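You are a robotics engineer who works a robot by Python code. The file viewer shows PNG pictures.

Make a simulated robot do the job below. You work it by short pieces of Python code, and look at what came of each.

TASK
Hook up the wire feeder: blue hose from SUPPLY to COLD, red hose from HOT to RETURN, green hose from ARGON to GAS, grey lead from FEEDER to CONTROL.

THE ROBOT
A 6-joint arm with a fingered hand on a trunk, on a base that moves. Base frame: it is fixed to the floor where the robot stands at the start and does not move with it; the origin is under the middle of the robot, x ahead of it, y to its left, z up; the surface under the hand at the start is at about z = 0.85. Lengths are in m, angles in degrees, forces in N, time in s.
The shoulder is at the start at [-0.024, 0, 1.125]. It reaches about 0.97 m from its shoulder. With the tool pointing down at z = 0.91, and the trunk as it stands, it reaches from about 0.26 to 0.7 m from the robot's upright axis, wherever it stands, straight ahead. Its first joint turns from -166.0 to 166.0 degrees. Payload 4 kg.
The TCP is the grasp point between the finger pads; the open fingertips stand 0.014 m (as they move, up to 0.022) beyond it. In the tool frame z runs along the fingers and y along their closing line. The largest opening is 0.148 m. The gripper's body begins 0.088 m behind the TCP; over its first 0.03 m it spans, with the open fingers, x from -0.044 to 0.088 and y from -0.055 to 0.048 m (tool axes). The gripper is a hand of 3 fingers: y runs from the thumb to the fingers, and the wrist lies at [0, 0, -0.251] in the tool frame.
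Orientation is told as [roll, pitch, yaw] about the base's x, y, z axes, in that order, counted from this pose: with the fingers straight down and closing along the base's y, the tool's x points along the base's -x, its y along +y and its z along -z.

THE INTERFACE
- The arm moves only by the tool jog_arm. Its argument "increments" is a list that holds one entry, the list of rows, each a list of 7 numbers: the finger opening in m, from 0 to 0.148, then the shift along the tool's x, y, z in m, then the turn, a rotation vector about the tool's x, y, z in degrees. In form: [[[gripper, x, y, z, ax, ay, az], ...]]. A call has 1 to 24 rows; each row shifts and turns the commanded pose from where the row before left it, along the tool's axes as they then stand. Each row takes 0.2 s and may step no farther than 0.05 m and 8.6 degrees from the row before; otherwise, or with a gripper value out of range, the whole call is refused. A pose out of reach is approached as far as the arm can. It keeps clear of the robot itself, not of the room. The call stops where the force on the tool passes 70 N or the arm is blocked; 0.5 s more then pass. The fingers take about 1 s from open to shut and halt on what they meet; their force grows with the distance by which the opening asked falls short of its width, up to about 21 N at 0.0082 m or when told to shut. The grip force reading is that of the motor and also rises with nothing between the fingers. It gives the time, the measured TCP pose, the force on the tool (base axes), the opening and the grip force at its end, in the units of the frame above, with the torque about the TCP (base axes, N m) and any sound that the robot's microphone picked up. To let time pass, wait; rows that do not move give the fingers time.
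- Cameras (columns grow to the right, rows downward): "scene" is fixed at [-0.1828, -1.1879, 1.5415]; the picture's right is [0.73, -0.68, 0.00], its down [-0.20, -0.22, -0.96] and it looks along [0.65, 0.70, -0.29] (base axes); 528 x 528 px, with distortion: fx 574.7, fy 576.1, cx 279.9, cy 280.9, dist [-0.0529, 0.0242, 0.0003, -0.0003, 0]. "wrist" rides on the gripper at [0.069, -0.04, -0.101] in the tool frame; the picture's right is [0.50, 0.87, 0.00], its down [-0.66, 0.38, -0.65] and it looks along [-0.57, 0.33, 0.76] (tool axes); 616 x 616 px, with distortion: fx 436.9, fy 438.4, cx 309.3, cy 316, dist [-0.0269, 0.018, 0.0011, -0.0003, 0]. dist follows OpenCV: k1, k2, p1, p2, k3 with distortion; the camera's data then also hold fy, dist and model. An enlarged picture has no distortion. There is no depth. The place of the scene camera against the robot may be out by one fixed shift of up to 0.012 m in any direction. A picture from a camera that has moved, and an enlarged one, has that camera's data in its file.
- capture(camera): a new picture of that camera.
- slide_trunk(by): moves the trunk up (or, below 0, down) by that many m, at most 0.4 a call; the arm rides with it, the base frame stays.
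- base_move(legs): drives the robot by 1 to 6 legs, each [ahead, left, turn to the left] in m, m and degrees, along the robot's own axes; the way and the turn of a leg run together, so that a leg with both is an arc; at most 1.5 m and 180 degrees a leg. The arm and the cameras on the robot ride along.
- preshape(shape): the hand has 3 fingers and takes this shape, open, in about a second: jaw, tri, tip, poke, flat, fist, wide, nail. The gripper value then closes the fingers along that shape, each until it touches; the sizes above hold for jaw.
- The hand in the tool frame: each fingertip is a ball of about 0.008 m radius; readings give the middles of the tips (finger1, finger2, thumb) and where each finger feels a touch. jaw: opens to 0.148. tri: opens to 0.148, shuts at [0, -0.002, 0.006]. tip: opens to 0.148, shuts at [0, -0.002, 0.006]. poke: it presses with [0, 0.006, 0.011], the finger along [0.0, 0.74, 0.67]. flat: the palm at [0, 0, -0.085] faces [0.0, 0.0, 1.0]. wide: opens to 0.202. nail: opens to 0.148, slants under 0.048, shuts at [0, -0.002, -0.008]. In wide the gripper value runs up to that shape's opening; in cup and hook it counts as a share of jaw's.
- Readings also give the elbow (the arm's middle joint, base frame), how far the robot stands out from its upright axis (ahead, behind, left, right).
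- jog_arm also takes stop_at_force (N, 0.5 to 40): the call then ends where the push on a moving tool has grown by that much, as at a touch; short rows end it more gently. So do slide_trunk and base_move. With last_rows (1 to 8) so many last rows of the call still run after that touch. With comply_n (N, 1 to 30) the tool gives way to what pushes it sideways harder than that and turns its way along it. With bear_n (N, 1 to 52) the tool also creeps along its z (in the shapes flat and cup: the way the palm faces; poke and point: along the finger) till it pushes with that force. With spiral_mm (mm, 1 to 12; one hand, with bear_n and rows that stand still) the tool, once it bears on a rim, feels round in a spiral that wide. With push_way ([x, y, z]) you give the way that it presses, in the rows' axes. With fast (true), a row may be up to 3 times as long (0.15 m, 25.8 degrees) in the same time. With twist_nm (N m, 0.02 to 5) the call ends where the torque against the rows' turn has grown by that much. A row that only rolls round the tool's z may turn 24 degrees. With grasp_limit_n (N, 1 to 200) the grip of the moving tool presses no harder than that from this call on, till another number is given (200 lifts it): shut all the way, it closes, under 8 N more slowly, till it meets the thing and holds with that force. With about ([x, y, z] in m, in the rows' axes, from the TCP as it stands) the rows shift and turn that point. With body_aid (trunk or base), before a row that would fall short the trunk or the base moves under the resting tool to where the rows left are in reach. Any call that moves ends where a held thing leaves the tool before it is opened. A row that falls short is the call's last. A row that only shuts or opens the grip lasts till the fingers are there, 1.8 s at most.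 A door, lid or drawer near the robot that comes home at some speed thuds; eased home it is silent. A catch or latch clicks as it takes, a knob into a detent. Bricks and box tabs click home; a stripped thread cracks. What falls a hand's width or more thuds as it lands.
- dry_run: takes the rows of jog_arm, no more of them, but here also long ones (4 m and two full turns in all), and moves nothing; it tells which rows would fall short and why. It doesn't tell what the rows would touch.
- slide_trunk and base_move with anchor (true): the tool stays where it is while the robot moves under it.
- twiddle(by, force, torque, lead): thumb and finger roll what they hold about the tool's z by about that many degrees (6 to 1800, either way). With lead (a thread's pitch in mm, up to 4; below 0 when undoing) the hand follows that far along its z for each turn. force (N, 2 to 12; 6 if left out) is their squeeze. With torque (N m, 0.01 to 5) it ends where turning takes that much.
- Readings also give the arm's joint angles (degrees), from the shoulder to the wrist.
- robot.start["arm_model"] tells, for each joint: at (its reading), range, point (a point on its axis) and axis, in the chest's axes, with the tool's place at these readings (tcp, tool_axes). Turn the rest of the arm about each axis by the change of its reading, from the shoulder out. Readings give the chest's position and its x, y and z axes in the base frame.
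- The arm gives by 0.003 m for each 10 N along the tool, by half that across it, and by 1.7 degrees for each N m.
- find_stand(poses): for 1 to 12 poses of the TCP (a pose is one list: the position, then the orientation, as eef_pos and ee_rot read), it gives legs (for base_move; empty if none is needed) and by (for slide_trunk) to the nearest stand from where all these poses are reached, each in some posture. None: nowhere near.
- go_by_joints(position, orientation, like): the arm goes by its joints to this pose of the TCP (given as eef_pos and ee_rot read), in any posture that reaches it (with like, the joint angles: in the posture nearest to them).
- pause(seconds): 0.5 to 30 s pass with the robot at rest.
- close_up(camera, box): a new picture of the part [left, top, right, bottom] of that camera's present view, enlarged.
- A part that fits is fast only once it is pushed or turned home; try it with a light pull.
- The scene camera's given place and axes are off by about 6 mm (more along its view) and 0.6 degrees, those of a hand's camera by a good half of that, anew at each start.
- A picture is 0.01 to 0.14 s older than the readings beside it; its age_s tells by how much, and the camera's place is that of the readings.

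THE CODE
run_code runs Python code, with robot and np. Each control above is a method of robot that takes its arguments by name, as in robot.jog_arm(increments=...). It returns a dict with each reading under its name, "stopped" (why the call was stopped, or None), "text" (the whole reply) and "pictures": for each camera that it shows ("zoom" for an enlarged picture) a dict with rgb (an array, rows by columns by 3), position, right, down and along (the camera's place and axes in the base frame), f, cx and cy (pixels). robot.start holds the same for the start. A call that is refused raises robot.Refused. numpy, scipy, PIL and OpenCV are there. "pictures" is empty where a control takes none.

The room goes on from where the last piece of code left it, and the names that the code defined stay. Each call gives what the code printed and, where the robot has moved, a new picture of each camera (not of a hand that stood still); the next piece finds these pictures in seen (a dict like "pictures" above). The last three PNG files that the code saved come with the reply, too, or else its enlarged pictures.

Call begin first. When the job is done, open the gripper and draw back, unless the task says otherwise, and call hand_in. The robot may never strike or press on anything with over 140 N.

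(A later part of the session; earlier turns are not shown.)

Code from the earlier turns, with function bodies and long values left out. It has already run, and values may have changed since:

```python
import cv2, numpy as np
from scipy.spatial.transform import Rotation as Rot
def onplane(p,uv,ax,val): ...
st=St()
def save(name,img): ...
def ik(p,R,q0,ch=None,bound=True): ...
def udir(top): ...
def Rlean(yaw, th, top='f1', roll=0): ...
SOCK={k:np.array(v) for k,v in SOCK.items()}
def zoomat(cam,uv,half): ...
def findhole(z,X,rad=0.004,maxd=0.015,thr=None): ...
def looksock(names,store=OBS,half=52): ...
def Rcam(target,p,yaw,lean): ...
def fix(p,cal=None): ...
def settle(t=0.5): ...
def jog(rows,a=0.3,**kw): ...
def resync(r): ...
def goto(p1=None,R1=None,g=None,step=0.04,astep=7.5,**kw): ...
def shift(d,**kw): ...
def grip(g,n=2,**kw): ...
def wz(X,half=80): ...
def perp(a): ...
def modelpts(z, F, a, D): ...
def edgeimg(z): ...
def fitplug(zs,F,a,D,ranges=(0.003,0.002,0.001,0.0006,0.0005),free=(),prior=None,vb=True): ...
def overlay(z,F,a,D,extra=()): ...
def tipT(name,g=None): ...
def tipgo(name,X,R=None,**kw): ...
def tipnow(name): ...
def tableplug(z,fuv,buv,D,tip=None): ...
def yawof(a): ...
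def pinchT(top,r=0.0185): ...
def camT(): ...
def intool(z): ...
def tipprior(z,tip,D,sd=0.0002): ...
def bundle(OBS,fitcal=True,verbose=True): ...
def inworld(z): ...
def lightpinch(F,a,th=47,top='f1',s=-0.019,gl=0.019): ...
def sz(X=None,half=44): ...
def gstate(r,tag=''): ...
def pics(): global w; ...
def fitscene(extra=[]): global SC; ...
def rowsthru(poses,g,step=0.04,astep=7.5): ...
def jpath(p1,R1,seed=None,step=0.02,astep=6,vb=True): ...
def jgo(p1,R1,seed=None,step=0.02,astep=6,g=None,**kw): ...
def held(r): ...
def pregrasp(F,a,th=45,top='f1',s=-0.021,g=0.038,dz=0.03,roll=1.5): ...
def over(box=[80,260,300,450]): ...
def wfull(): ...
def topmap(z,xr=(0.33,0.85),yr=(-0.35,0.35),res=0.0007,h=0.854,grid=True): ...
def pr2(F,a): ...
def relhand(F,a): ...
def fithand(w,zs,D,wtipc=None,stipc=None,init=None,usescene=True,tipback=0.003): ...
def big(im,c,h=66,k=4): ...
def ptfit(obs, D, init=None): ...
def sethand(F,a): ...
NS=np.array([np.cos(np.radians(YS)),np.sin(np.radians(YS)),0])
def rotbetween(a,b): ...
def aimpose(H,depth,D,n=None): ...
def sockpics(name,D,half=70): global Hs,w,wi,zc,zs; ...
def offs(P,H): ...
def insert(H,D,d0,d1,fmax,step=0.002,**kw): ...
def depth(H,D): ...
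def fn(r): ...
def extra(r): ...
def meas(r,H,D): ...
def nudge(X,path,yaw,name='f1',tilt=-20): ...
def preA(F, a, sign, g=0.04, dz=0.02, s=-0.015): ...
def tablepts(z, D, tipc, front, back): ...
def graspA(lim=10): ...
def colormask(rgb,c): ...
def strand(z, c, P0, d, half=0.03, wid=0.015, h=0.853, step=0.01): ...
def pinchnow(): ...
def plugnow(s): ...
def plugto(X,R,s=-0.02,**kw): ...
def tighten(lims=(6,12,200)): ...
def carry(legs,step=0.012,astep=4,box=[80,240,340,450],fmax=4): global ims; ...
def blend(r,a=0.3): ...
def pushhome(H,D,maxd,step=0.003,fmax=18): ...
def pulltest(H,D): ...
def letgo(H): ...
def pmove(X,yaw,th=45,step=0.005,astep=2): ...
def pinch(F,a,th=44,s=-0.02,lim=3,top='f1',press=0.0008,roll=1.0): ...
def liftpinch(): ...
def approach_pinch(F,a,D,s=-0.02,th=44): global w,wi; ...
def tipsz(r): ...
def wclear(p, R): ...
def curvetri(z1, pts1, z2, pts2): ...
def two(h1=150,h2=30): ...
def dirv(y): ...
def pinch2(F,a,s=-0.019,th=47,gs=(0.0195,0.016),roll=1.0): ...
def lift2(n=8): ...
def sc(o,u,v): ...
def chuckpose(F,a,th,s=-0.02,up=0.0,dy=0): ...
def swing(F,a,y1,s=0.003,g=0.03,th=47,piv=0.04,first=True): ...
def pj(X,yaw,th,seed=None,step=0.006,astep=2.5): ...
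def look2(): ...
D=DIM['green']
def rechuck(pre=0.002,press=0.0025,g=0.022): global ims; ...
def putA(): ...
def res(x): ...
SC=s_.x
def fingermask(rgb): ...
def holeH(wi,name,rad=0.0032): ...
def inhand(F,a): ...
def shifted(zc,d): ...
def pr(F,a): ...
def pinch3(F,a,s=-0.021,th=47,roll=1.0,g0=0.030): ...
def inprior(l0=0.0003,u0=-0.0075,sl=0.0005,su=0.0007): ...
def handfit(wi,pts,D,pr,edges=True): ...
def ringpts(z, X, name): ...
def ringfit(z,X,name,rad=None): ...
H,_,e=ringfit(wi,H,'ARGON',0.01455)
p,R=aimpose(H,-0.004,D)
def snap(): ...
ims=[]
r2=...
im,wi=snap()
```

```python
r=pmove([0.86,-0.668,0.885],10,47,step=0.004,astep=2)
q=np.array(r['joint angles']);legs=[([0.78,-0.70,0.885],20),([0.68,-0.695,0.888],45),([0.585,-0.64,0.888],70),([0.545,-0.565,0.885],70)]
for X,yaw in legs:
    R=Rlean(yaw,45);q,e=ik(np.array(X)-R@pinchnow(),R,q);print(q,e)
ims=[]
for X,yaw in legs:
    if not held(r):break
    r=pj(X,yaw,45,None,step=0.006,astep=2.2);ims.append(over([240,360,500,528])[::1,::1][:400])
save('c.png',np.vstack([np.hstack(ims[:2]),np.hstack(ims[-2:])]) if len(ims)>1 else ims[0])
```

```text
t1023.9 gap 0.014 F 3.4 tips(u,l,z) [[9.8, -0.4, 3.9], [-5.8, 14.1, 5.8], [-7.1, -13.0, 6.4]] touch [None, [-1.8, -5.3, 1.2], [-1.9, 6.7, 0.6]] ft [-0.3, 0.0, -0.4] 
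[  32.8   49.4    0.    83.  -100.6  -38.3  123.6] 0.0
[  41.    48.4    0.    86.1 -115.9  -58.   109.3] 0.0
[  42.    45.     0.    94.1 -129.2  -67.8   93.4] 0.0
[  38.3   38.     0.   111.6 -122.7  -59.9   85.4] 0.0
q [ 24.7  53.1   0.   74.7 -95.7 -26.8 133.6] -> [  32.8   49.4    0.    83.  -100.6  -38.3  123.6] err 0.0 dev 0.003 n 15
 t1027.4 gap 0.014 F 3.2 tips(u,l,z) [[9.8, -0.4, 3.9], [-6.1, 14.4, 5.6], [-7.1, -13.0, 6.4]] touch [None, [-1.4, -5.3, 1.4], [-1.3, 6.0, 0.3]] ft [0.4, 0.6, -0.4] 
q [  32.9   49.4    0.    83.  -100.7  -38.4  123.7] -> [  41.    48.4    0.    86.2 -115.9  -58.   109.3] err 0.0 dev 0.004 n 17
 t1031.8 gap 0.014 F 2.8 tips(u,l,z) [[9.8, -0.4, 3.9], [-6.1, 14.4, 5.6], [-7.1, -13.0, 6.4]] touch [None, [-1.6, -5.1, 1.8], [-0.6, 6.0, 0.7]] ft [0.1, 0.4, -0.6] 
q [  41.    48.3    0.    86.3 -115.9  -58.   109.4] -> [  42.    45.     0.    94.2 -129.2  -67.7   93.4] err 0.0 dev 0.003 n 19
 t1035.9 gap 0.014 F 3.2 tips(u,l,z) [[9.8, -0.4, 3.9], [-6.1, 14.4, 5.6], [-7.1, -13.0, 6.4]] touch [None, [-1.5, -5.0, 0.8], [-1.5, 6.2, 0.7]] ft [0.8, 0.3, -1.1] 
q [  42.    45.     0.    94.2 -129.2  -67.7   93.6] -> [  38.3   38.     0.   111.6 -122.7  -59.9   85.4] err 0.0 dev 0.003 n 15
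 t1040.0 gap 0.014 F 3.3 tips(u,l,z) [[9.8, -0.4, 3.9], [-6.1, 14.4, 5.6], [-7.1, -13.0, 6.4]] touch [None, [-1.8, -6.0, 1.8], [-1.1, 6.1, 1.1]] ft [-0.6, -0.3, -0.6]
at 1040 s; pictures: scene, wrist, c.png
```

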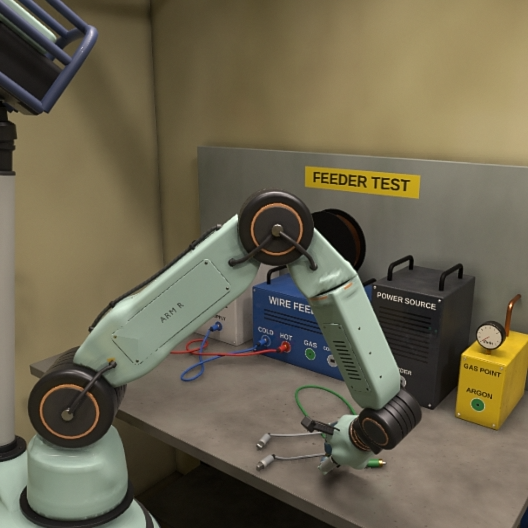

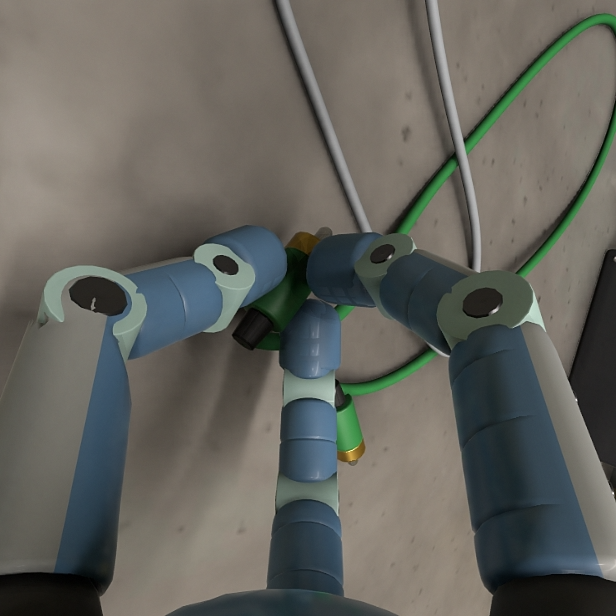

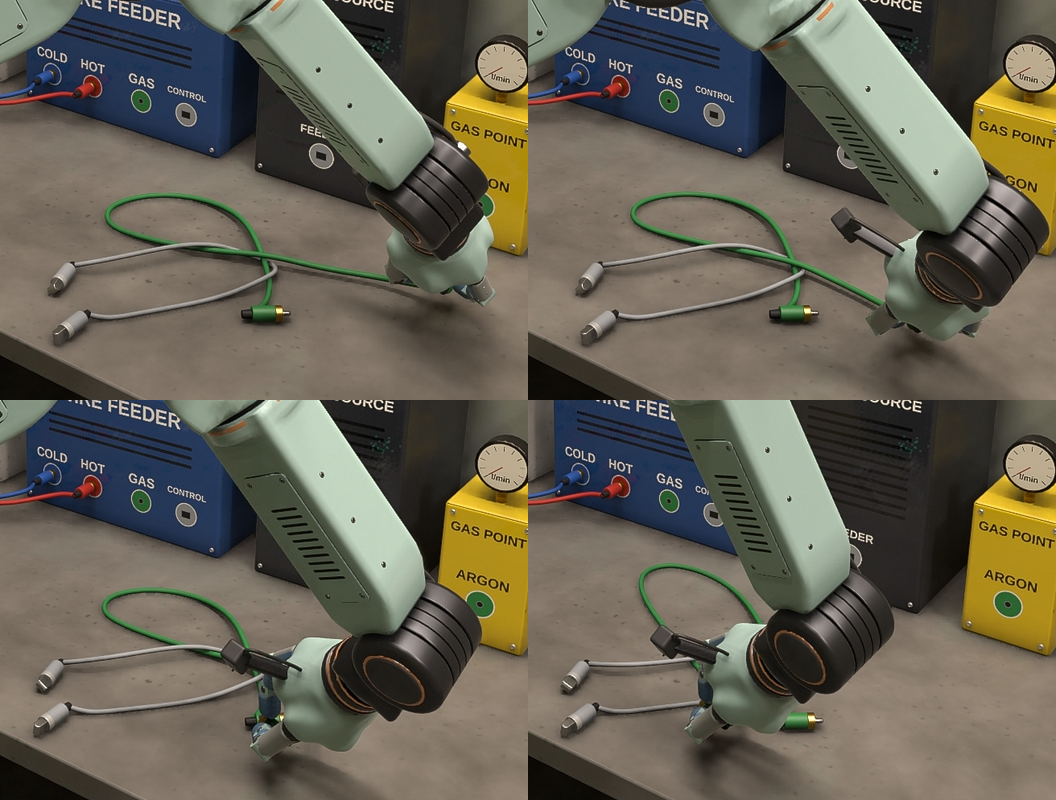

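```python
resync(settle());wf=wfull()
r=pj([0.525,-0.56,0.887],85,42,None);resync(settle());wf2=wfull()
save('a.png',np.hstack([topmap(w_,(0.44,0.80),(-0.66,-0.28),0.0006,h=0.853) for w_ in(wf,wf2)]))
save('c.png',over([240,370,420,500]))
```

```text
q [  38.4   37.9    0.   111.5 -122.9  -60.2   85.7] -> [  36.1   37.8    0.   108.2 -134.9  -62.9   84.4] err 0.0 dev 0.002 n 7
 t1046.1 gap 0.014 F 3.2 tips(u,l,z) [[9.8, -0.4, 3.9], [-6.1, 14.4, 5.6], [-7.1, -13.0, 6.4]] touch [None, [-2.1, -5.7, 1.5], [-1.9, 5.9, 0.0]] ft [-0.7, 0.0, -1.0]
at 1047 s; pictures: scene, wrist, a.png, c.png
```

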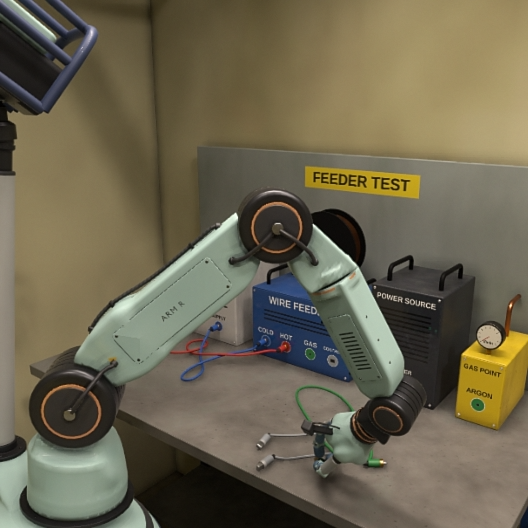

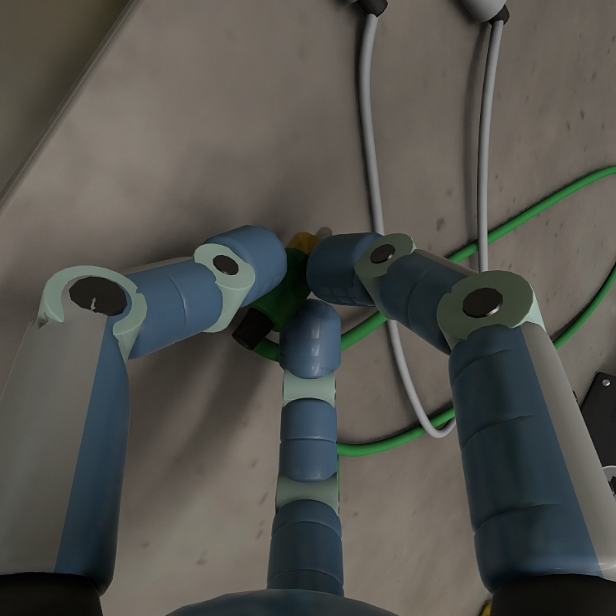

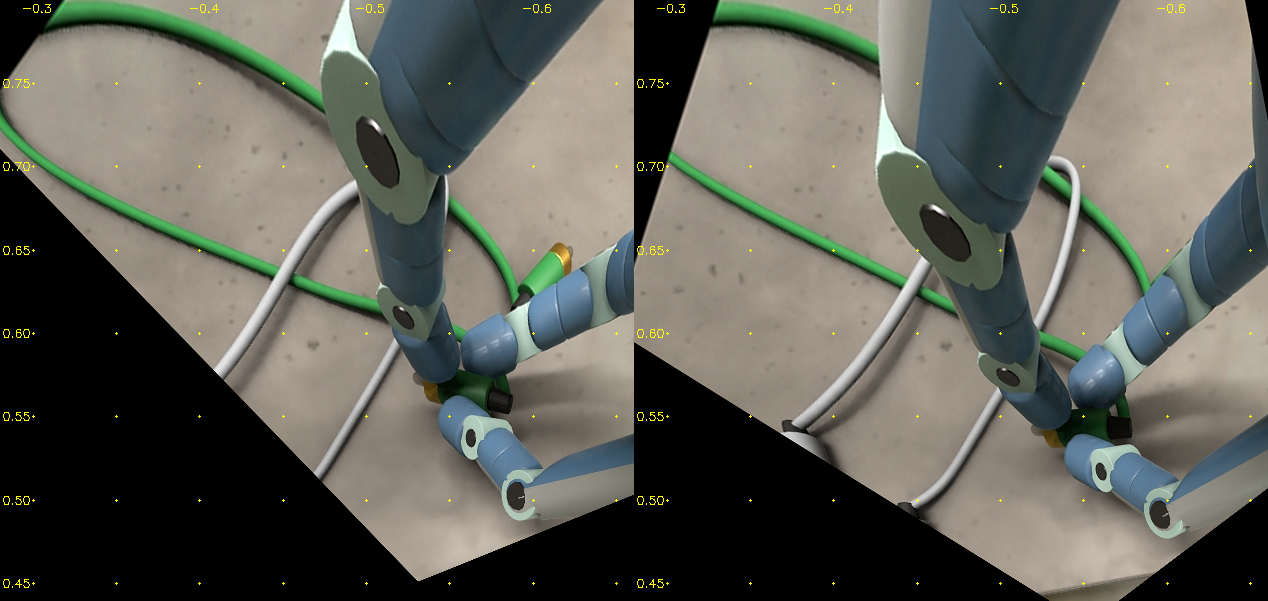

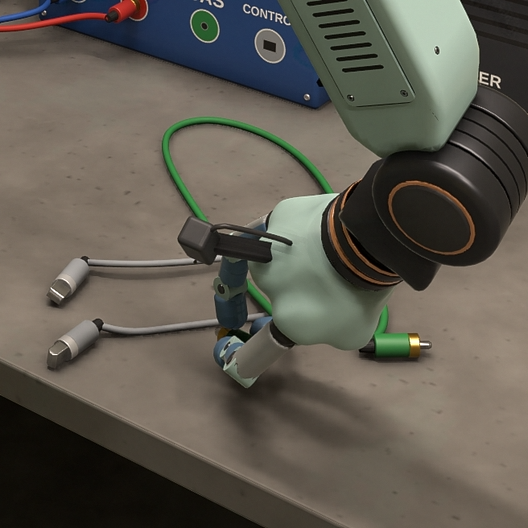

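```python
r=pj([0.522,-0.522,0.882],62,42,None);resync(settle())
w=wz(plugnow(0.0),150);wi=inworld(w);wf=wfull()
save('a.png',overlay(wi,plugnow(0),st.cR@st.at,D))
save('b.png',np.hstack([topmap(w_,(0.47,0.63),(-0.58,-0.42),0.0003,h=0.853) for w_ in(wf2,wf)]))
```

```text
q [  36.    37.6    0.   108.5 -134.7  -62.5   84.2] -> [  35.    31.9    0.   125.5 -110.5  -50.1   80.8] err 0.0 dev 0.007 n 10
 t1049.2 gap 0.014 F 2.6 tips(u,l,z) [[9.8, -0.4, 3.9], [-6.1, 14.4, 5.6], [-7.1, -13.0, 6.4]] touch [None, [-1.9, -6.2, 1.5], [-1.2, 6.9, 0.7]] ft [0.9, -0.5, -0.3]
at 1050 s; pictures: scene, wrist, a.png, b.png
```

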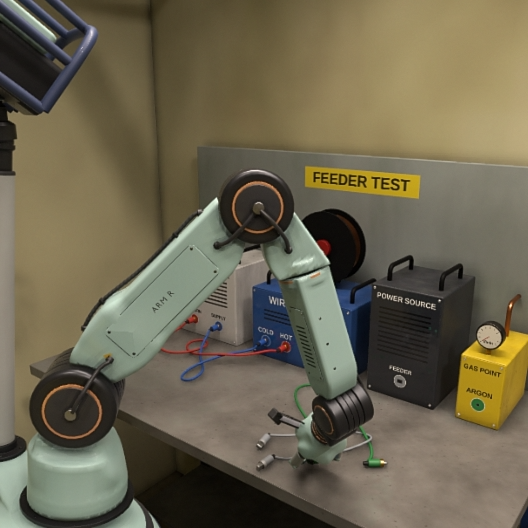

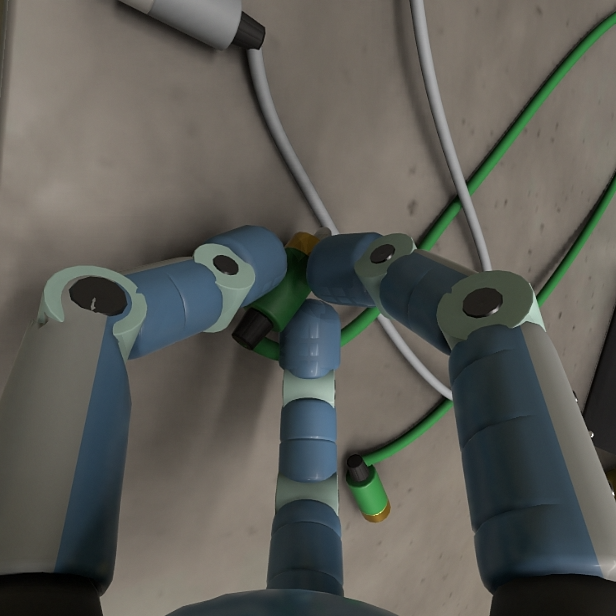

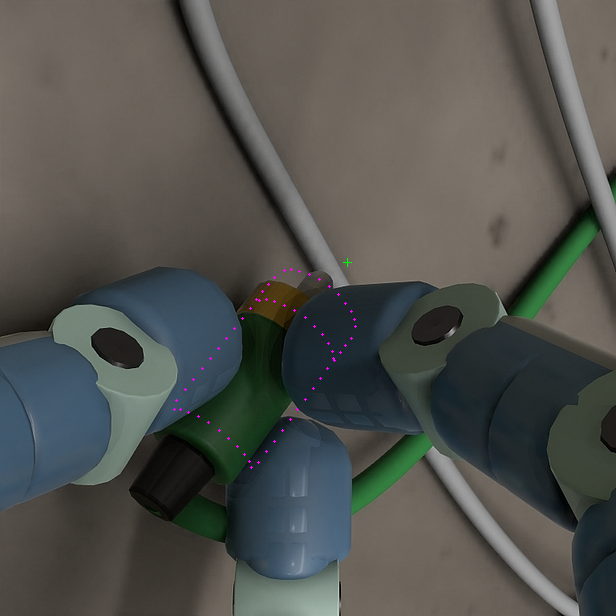

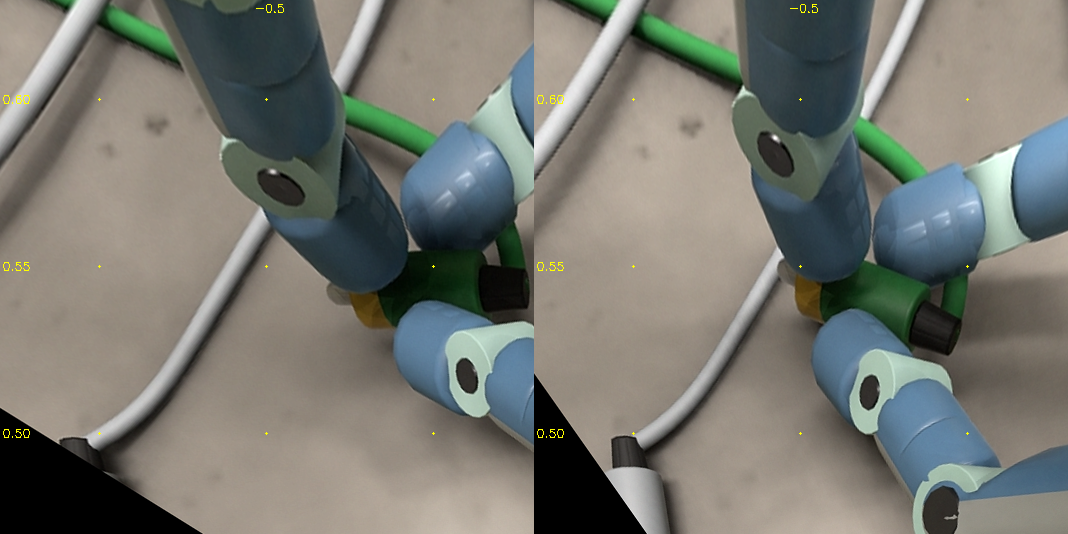

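```python
F,a=handfit(wi,[(0.0075,(314,285),0.0004),(-0.03,(190,460),0.0007),(-0.04,(153,503),0.0007)],D,inprior(0.0003,-0.008),edges=False)
S=np.array([0.535,-0.4815,0.8632]);yS=57
def onsaddle(S,yS,th,sf=-0.0115,dz=0.0,**kw):
    R=Rlean(yS,th,'f1',0);R=Rot.from_euler('z',yS-yawof(R@st.at),degrees=True).as_matrix()@R
    return plugto(S+[0,0,dz],R,s=sf,**kw)
r=onsaddle(S,yS,41,dz=0.012,step=0.004,astep=1.5);gstate(r)
ims=[wz(plugnow(-0.01),150)['rgb']]
r=onsaddle(S,yS,41,dz=0.001,step=0.002);r=settle();gstate(r);print(tipsz(r))
w=wz(plugnow(-0.01),150);wi=inworld(w)
e=dirv(yS+90)
ims.append(overlay(wi,plugnow(0),st.cR@st.at,D,[S+e*t-[0,0,0.0107] for t in(-0.05,-0.04,0.02,0.03,0.04)]))
save('a.png',np.hstack(ims))
```

```text
centroid s -15.2, axis offset lat -0.0 up -8.4 mm, lean 52.3 side -1.1
centroid s -15.2, axis offset lat -0.0 up -8.4 mm, lean 52.3 side -1.1
[-0.6 -0.6  0.3  0.2  0.3 -0.8  0.2  1. ]
 t1052.5 gap 0.014 F 3.1 tips(u,l,z) [[9.8, -0.4, 3.9], [-6.1, 14.4, 5.6], [-7.1, -13.0, 6.4]] touch [None, [-1.8, -6.3, 0.7], [-1.6, 6.2, 0.3]] ft [0.2, -0.6, -0.1] 
 t1055.4 gap 0.014 F 3.1 tips(u,l,z) [[9.8, -0.4, 3.9], [-6.1, 14.4, 5.6], [-7.1, -13.0, 6.4]] touch [None, [-1.8, -6.3, 2.2], [-1.1, 5.9, 0.8]] ft [-0.2, -0.4, 0.7] 
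[0.8818 0.87   0.8688]
at 1055 s; pictures: scene, wrist, a.png
```

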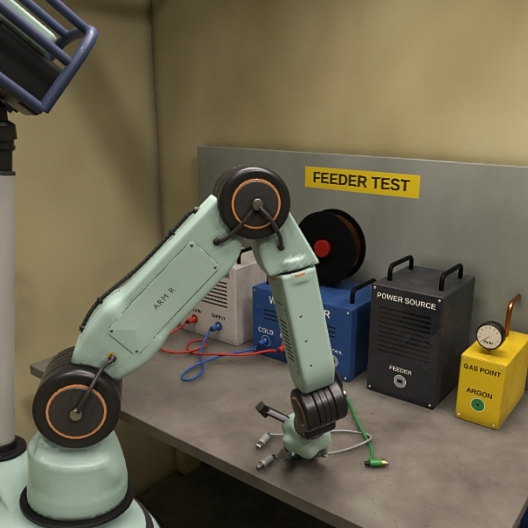

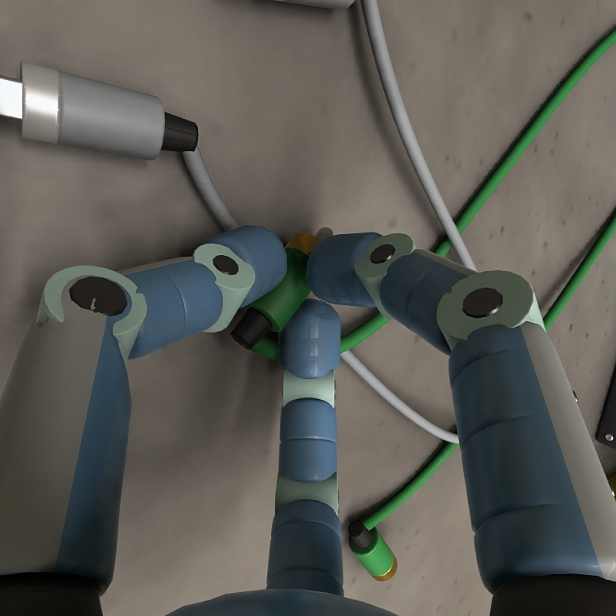

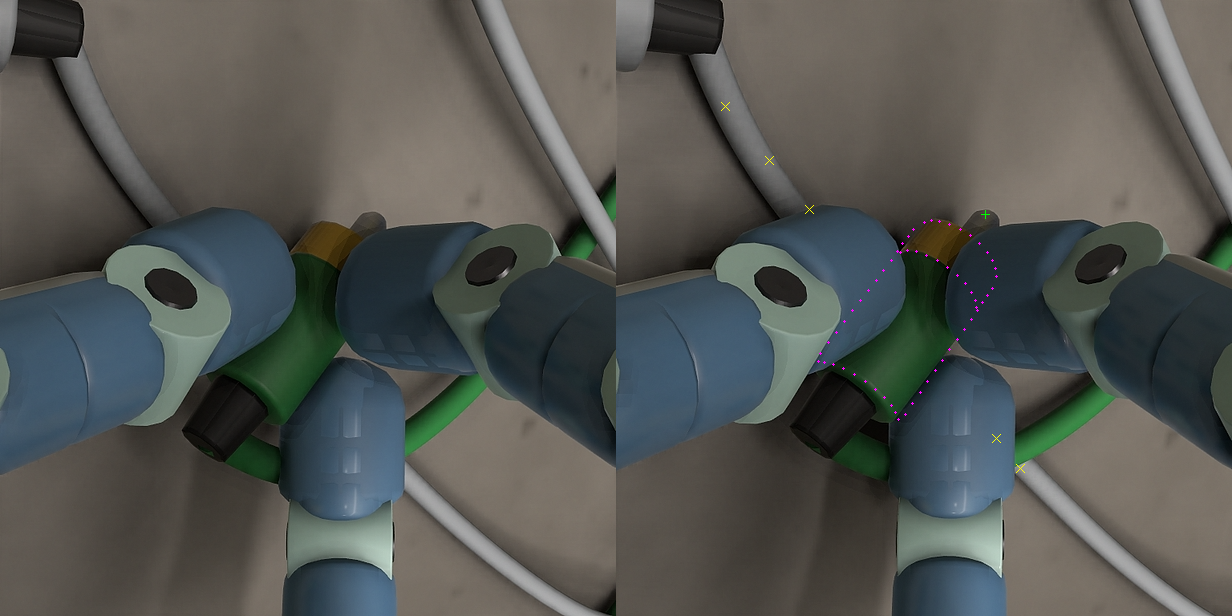

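```python
r=shift([0,0,-0.0018],step=0.001,a=0);gstate(r)
print('low fingers behind saddle',(S-(st.cp+st.cR@pinchnow()))@dirv(yS))
r=grip(0.0205,2,grasp_limit_n=200);gstate(r)
ims=[wz(st.cp+st.cR@np.array([0,0,0.015]),130)['rgb']]
back=0.014-(S-(st.cp+st.cR@pinchnow()))@dirv(yS);print(back)
r=shift(-dirv(yS)*back+[0,0,-0.002],step=0.002,a=0);gstate(r)
r=shift([0,0,-0.010],step=0.001,stop_at_force=2.5);gstate(r);print(tipsz(r))
ims.append(wz(st.cp+st.cR@np.array([0,0,0.015]),130)['rgb'])
save('a.png',np.hstack(ims));save('b.png',sz(None,25)['rgb'])
```

```text
t1056.1 gap 0.014 F 3.1 tips(u,l,z) [[9.8, -0.4, 3.9], [-6.5, 14.4, 5.9], [-7.1, -13.0, 6.4]] touch [None, [-1.0, -7.0, 2.5], [-1.4, 5.9, 0.3]] ft [-0.2, -0.4, 0.3] 
low fingers behind saddle 0.006644830713512941
 t1057.1 gap 0.0212 F 0.0 tips(u,l,z) [[17.0, -0.3, 6.7], [-9.6, 15.7, 6.1], [-9.4, -16.4, 5.8]] touch [None, None, None] ft [0.3, -0.5, -0.7] 
0.005187257991926535
 t1058.0 gap 0.0213 F 0.1 tips(u,l,z) [[17.0, -0.3, 6.7], [-9.6, 15.7, 6.1], [-9.4, -16.4, 5.8]] touch [None, None, None] ft [0.7, 1.3, 0.3] 
STOPPED stopped in row 7: the force on the tool changed by as much as was asked; the commanded pose now lies on the row's line, as far along as the tool got
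 t1060.1 gap 0.0208 F 0.1 tips(u,l,z) [[17.0, -0.3, 6.7], [-8.4, 15.7, 5.9], [-9.4, -16.4, 5.8]] touch [None, None, None] ft [1.1, -1.2, 1.1] stopped in row 7: the force on the tool changed by as much as was asked; the commanded pose now lies on the row's line, as far along as the tool got
[0.8757 0.8596 0.859 ]
at 1061 s; pictures: scene, wrist, a.png, b.png
```

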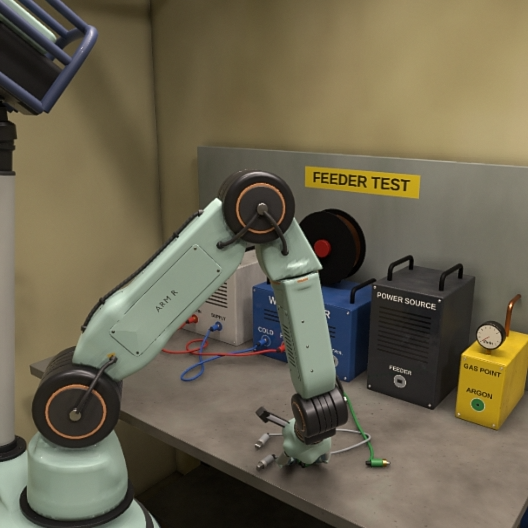

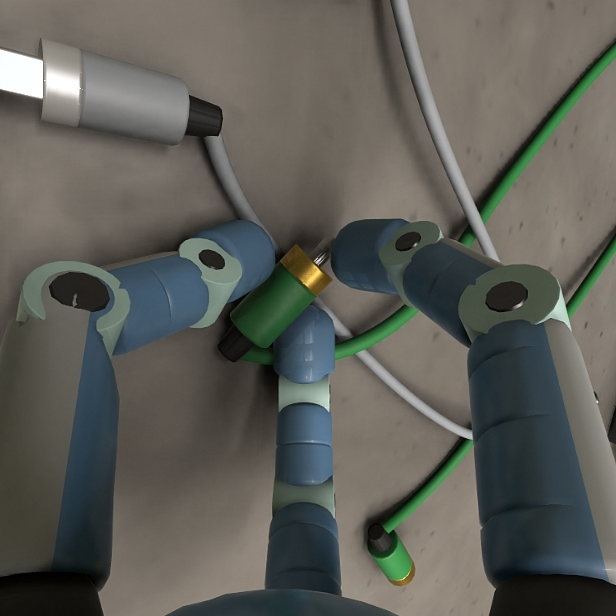

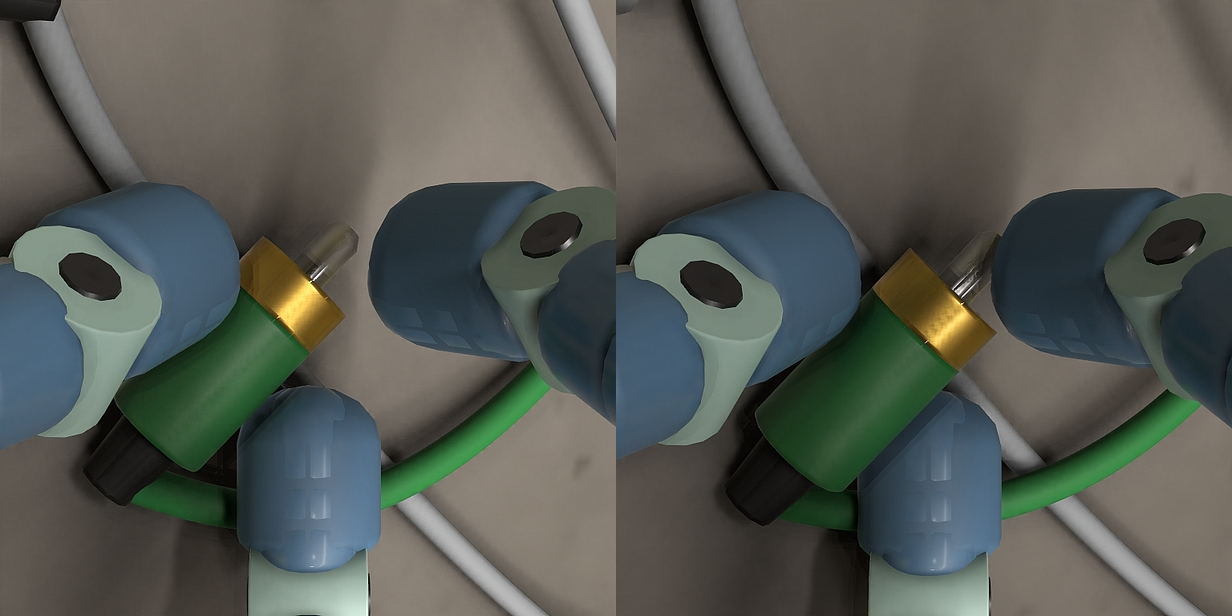

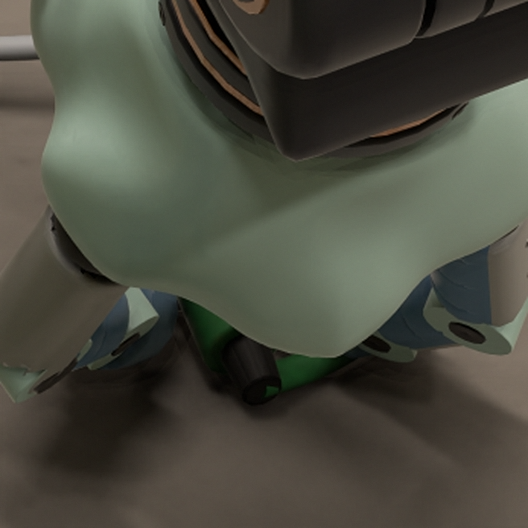

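```python
w=wz(st.cp+st.cR@np.array([0,0,0.015]),130);wi=inworld(w);wi['mask']=fingermask(wi['rgb'])
def rearon(F,a):return [((F-a*0.03)[2]-0.008*np.sqrt(1-a[2]**2)-0.8503)/0.0004]
F,a=handfit(wi,[(0.0075,(366,249),0.0004),(0.0,(338,290),0.0007),(-0.03,(180,455),0.0007),(-0.04,(132,503),0.0007)],D,rearon)
Sp=np.array([onplane(wi,uv,2,0.8525) for uv in [(150,150),(205,215),(245,265),(355,395),(400,450),(465,525)]])
P=st.cp+st.cR@pinchnow();ah=dirv(yawof(a));lh=dirv(yawof(a)+90)
print('saddle (s,l)',np.round([[(x-F)@ah,(x-F)@lh] for x in Sp],4).tolist())
print('tips (s,l,z)',np.round([[(x-F)@ah,(x-F)@lh,x[2]] for x in (np.array(st.r['fingertips'])@st.cR.T+st.cp)],4).tolist())
save('a.png',overlay(wi,F,a,D,Sp))
```

```text
centroid s -8.1, axis offset lat -0.5 up -5.3 mm, lean 37.1 side -3.0
F [ 0.5333 -0.4795  0.863 ] yaw 60.1 pitch 6.9 inl 30/40 {}
centroid s -7.4, axis offset lat -1.4 up -3.0 mm, lean 34.0 side -4.1
[ 2.9  2.3  0.4 -0.5 -0.   0.2 -0.2 -0.7  1.4]
saddle (s,l) [[-0.0034, 0.0278], [-0.0036, 0.0165], [-0.004, 0.0072], [-0.0045, -0.0215], [-0.0049, -0.0355], [-0.0051, -0.0579]]
tips (s,l,z) [[0.0056, -0.002, 0.8757], [-0.0152, -0.0166, 0.8596], [-0.0137, 0.0155, 0.859]]
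at 1061 s; pictures: a.png
```

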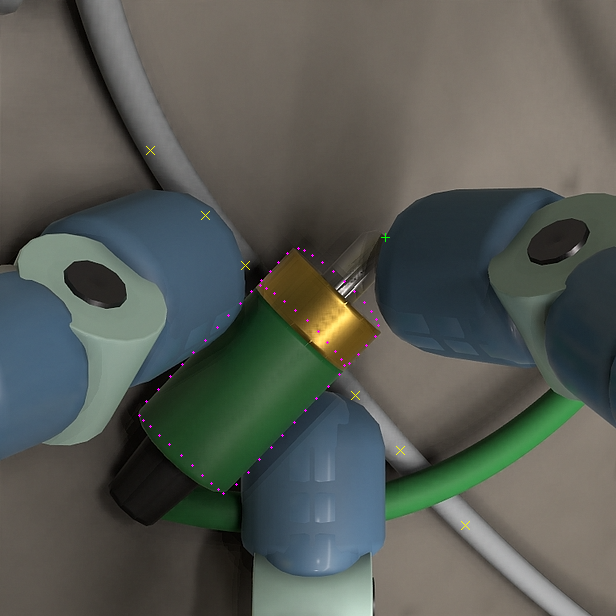

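```python
P=st.cp+st.cR@pinchnow()
R=Rlean(59,52,'f1',1.0);r=goto(P+[0,0,0.0012]-dirv(59)*0.001-R@pinchnow(),R,step=0.002,astep=2,a=0);gstate(r)
r=shift([0,0,-0.004],step=0.001,stop_at_force=2.5);gstate(r)
r=shift([0,0,-0.001],a=0)
r=grip(0.016,2);r=settle(0.7);gstate(r)
if r['gripper_force']<2:r=grip(0.012,2,grasp_limit_n=3.2);r=settle();gstate(r)
sethand(F,a)
r=lift2()
if held(r):r=shift([0,0,0.014],step=0.003);gstate(r)
q=np.array(r['joint angles']);legs=[([0.545,-0.49,0.888],20),([0.56,-0.48,0.888],-15),([0.565,-0.465,0.888],-55),([0.565,-0.455,0.888],-95),([0.562,-0.445,0.886],-123)]
for X,yaw in legs:
    R=Rlean(yaw,47);q,e=ik(np.array(X)-R@pinchnow(),R,q);print(q,e)
w=wz(plugnow(-0.01),130);wi=inworld(w);save('a.png',overlay(wi,plugnow(0),st.cR@st.at,D))
```

```text
t1062.8 gap 0.0208 F 0.1 tips(u,l,z) [[17.0, -0.3, 6.7], [-8.5, 15.7, 5.8], [-9.4, -16.4, 5.8]] touch [None, None, None] ft [0.1, -0.1, 1.8] 
STOPPED stopped in row 4: the force on the tool changed by as much as was asked; the commanded pose now lies on the row's line, as far along as the tool got
 t1064.1 gap 0.0208 F 0.1 tips(u,l,z) [[18.7, -0.3, 5.7], [-8.5, 15.7, 5.8], [-9.4, -16.4, 5.8]] touch [None, None, None] ft [-0.4, 0.0, 3.6] stopped in row 4: the force on the tool changed by as much as was asked; the commanded pose now lies on the row's line, as far along as the tool got
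 t1066.6 gap 0.016 F 1.7 tips(u,l,z) [[11.3, -0.1, 3.6], [-4.7, 12.9, 4.8], [-8.6, -14.7, 5.9]] touch [[-5.5, -1.5, 5.8], [-0.5, -5.9, 1.7], [-0.2, 5.9, 0.6]] ft [-0.6, -0.8, 2.0] 
 t1067.8 gap 0.015 F 3.2 tips(u,l,z) [[10.9, 0.1, 3.9], [-4.7, 12.9, 4.8], [-8.6, -14.7, 5.9]] touch [[-2.3, 0.5, 6.5], [-0.9, -6.5, 1.3], [0.6, 6.8, 1.2]] ft [-0.7, -0.4, 2.2] 
centroid s -10.3, axis offset lat -2.0 up -6.0 mm, lean 45.3 side -1.3
 t1072.8 gap 0.0147 F 3.3 tips(u,l,z) [[11.3, 1.1, 3.6], [-5.0, 12.8, 5.5], [-8.6, -14.7, 5.9]] touch [None, [-1.9, -6.4, 0.5], [0.1, 5.8, 1.4]] ft [0.1, 0.1, -0.2] 
[0.8879 0.8737 0.871 ]
 t1074.0 gap 0.0147 F 3.2 tips(u,l,z) [[11.3, 1.1, 3.6], [-5.0, 13.6, 6.1], [-8.6, -14.7, 5.9]] touch [[-3.7, -2.8, 7.8], [-1.1, -6.3, -0.4], [0.7, 7.4, 0.3]] ft [0.9, -1.1, 0.4] 
[ 23.4  27.4   0.  146.3 -44.6 -49.5  62.3] 0.0
[ -2.1  26.1   0.  147.   18.4 -46.4  59.2] 6.9
[-20.   30.5   0.  131.3  85.3 -47.6  44.5] 0.0
[-19.9  39.3   0.  106.1 129.6 -64.2  33.4] 0.0
[-15.3  46.2   0.   89.5 148.7 -78.4  37.2] 0.0
at 1074 s; pictures: scene, wrist, a.png
```

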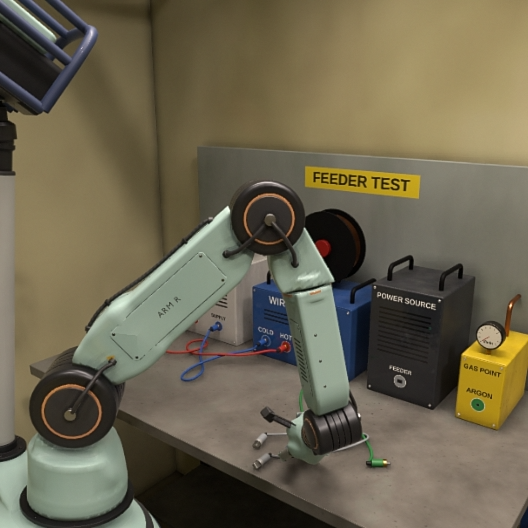

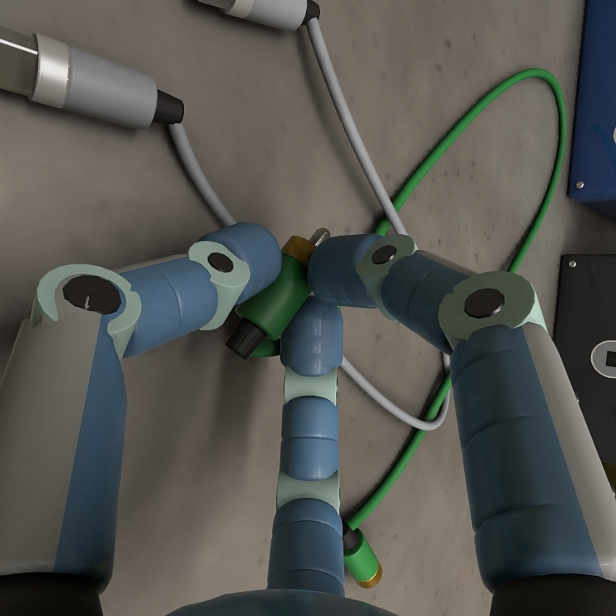

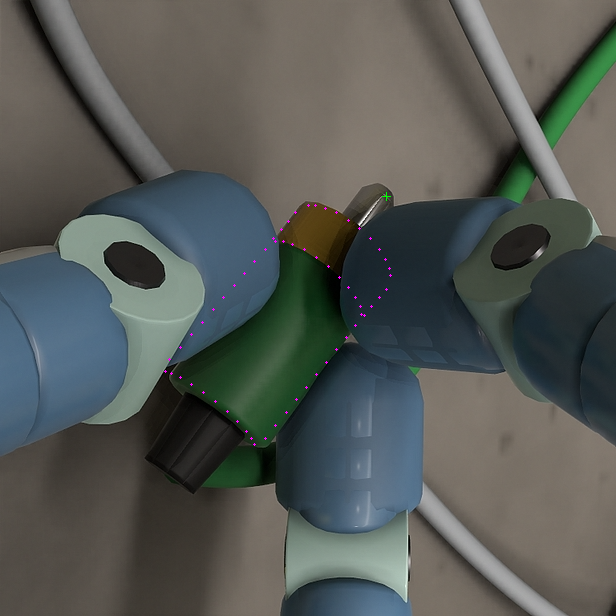

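```python
q=np.array(r['joint angles']);legs=[([0.56,-0.495,0.890],22,40),([0.578,-0.48,0.891],-12,38),([0.575,-0.465,0.890],-55,42),([0.57,-0.455,0.888],-95,46),([0.568,-0.44,0.886],-123,47)]
ims=[]
for X,yaw,th in legs:
    r=pj(X,yaw,th,None,step=0.005,astep=2.5)
    if not held(r):break
resync(settle());print(r['joint angles'])
wf=wfull();save('b.png',topmap(wf,(0.44,0.70),(-0.60,-0.34),0.0004,h=0.853))
save('c.png',over([240,370,420,500]))
```

```text
q [  35.5   35.2    0.   127.7 -101.4  -58.1   73.7] -> [ 21.3  24.1   0.  140.6 -52.9 -36.4  73. ] err 0.0 dev 0.021 n 16
 t1077.6 gap 0.0147 F 2.7 tips(u,l,z) [[9.4, 0.1, 4.3], [-5.0, 13.6, 6.1], [-7.9, -13.7, 6.0]] touch [None, [-1.2, -6.8, -0.1], [-0.4, 5.2, 0.7]] ft [-0.4, -0.1, 0.2] 
q [ 21.2  24.1   0.  140.6 -53.  -36.4  73. ] -> [  1.4  22.1   0.  141.6  13.3 -29.3  57. ] err 0.0 dev 0.018 n 21
 t1082.1 gap 0.0147 F 3.4 tips(u,l,z) [[9.4, 0.1, 4.3], [-4.4, 13.6, 5.1], [-7.9, -13.7, 6.0]] touch [None, [-1.8, -6.3, 1.0], [0.2, 5.5, 1.2]] ft [-0.8, -0.4, 1.3] 
q [  1.3  22.2   0.  141.5  13.4 -29.2  57. ] -> [-17.2  28.5   0.  129.1  89.3 -41.7  36.9] err 0.0 dev 0.031 n 24
 t1087.3 gap 0.0147 F 3.2 tips(u,l,z) [[9.4, 0.1, 4.3], [-4.4, 13.6, 5.1], [-7.9, -13.7, 6.0]] touch [None, [-1.0, -6.3, 0.6], [-0.7, 6.0, 1.2]] ft [-0.5, 0.8, 0.0] 
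q [-17.3  28.6   0.  129.   89.3 -41.7  36.8] -> [-19.3  39.3   0.  105.3 130.1 -63.5  32.4] err 0.0 dev 0.021 n 17
 t1091.2 gap 0.0152 F 3.1 tips(u,l,z) [[9.4, 0.1, 4.3], [-4.4, 13.6, 5.1], [-7.9, -13.7, 6.0]] touch [None, [-1.9, -6.3, 0.9], [-0.3, 5.5, 1.5]] ft [-0.3, 0.5, 0.0] 
q [-19.4  39.4   0.  105.3 130.1 -63.6  32.3] -> [-15.6  47.1   0.   87.6 148.9 -79.4  36.8] err 0.0 dev 0.005 n 12
 t1093.8 gap 0.0152 F 3.2 tips(u,l,z) [[9.4, 0.1, 4.3], [-4.4, 13.6, 5.1], [-7.9, -13.7, 6.0]] touch [None, [-2.1, -7.4, 1.4], [-0.2, 5.9, 1.1]] ft [0.4, 0.4, -0.6] 
[-15.7, 46.9, 0.0, 88.0, 148.8, -79.1, 37.1]
at 1094 s; pictures: scene, wrist, b.png, c.png
```

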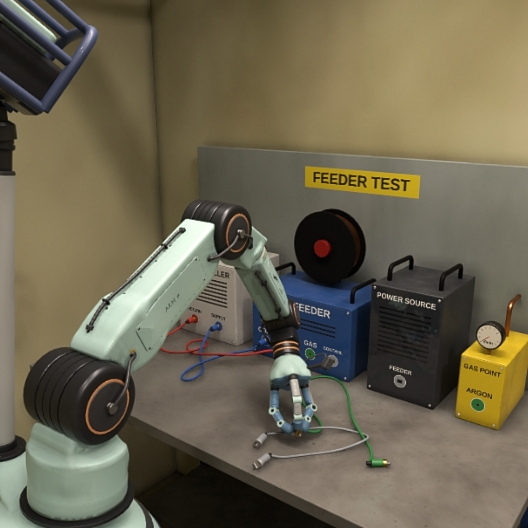

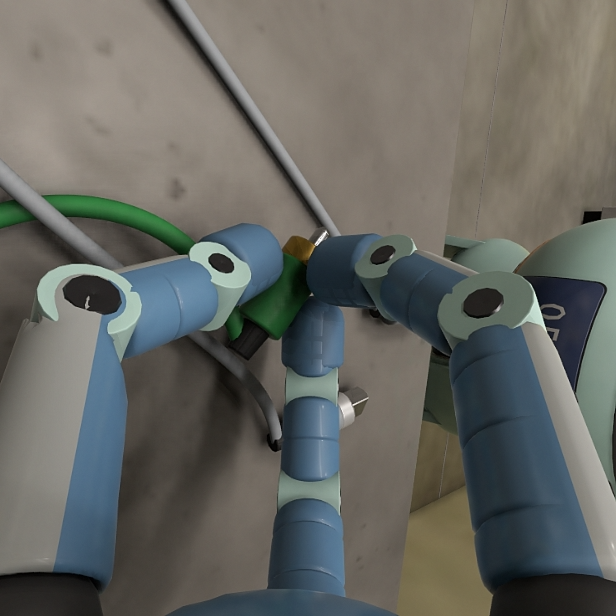

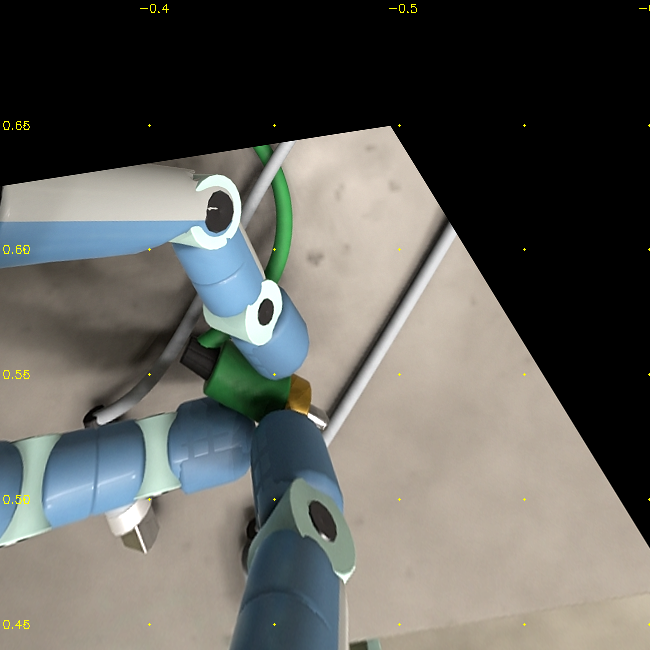

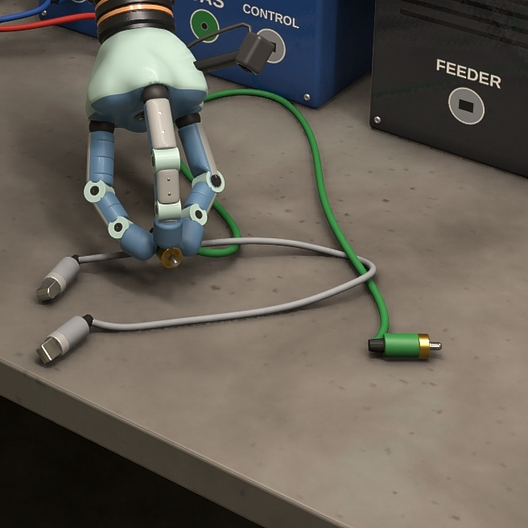

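```python
r=pj([0.535,-0.475,0.884],-122,47,None,step=0.004)
r=pj([0.515,-0.515,0.884],-122,47,None,step=0.004)
r=pj([0.531,-0.472,0.878],-121,50,None,step=0.004);resync(settle())
wf=wfull();save('b.png',np.hstack([topmap(wf,(0.46,0.66),(-0.57,-0.37),0.0004,h=0.853),cv2.resize(sz(None,40)['rgb'],(500,500))[:500]]) if topmap(wf,(0.46,0.66),(-0.57,-0.37),0.0004,h=0.853).shape[0]==500 else topmap(wf,(0.46,0.66),(-0.57,-0.37),0.0004,h=0.853))
w=wz(plugnow(-0.01),150);wi=inworld(w);zs=sz(None,30);zc=fix(zs,SC)
save('a.png',np.hstack([overlay(wi,plugnow(0),st.cR@st.at,D),cv2.resize(zs['rgb'],(616,616))]))
```

```text
q [-15.6  47.    0.   87.7 148.8 -79.3  37.1] -> [-13.2  42.9   0.   98.  146.  -73.   38.3] err 0.0 dev 0.001 n 12
 t1097.2 gap 0.0152 F 3.0 tips(u,l,z) [[9.4, 0.1, 4.3], [-4.4, 13.6, 5.1], [-7.9, -13.7, 6.0]] touch [None, [-2.1, -6.8, 1.1], [-0.7, 6.3, 0.5]] ft [0.0, -0.5, 0.5] 
q [-13.1  42.9   0.   97.9 146.  -73.   38.2] -> [ -9.2  40.3   0.  104.2 142.8 -68.7  38.5] err 0.0 dev 0.001 n 12
 t1099.9 gap 0.0152 F 2.5 tips(u,l,z) [[9.4, 0.1, 4.3], [-4.4, 13.6, 5.1], [-7.9, -13.7, 6.0]] touch [None, [-1.4, -6.5, 1.1], [-0.3, 5.9, 0.8]] ft [-0.2, 1.2, 1.0] 
q [ -9.3  40.3   0.  104.1 142.9 -68.7  38.4] -> [-14.5  44.9   0.   97.2 144.7 -74.9  39.6] err 0.0 dev 0.001 n 12
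 t1102.8 gap 0.0152 F 2.8 tips(u,l,z) [[9.4, 0.1, 4.3], [-4.4, 13.6, 5.1], [-7.9, -13.7, 6.0]] touch [None, [-2.4, -6.6, 0.8], [0.2, 5.9, 1.0]] ft [0.1, 0.2, 0.1]
at 1103 s; pictures: scene, wrist, b.png, a.png
```

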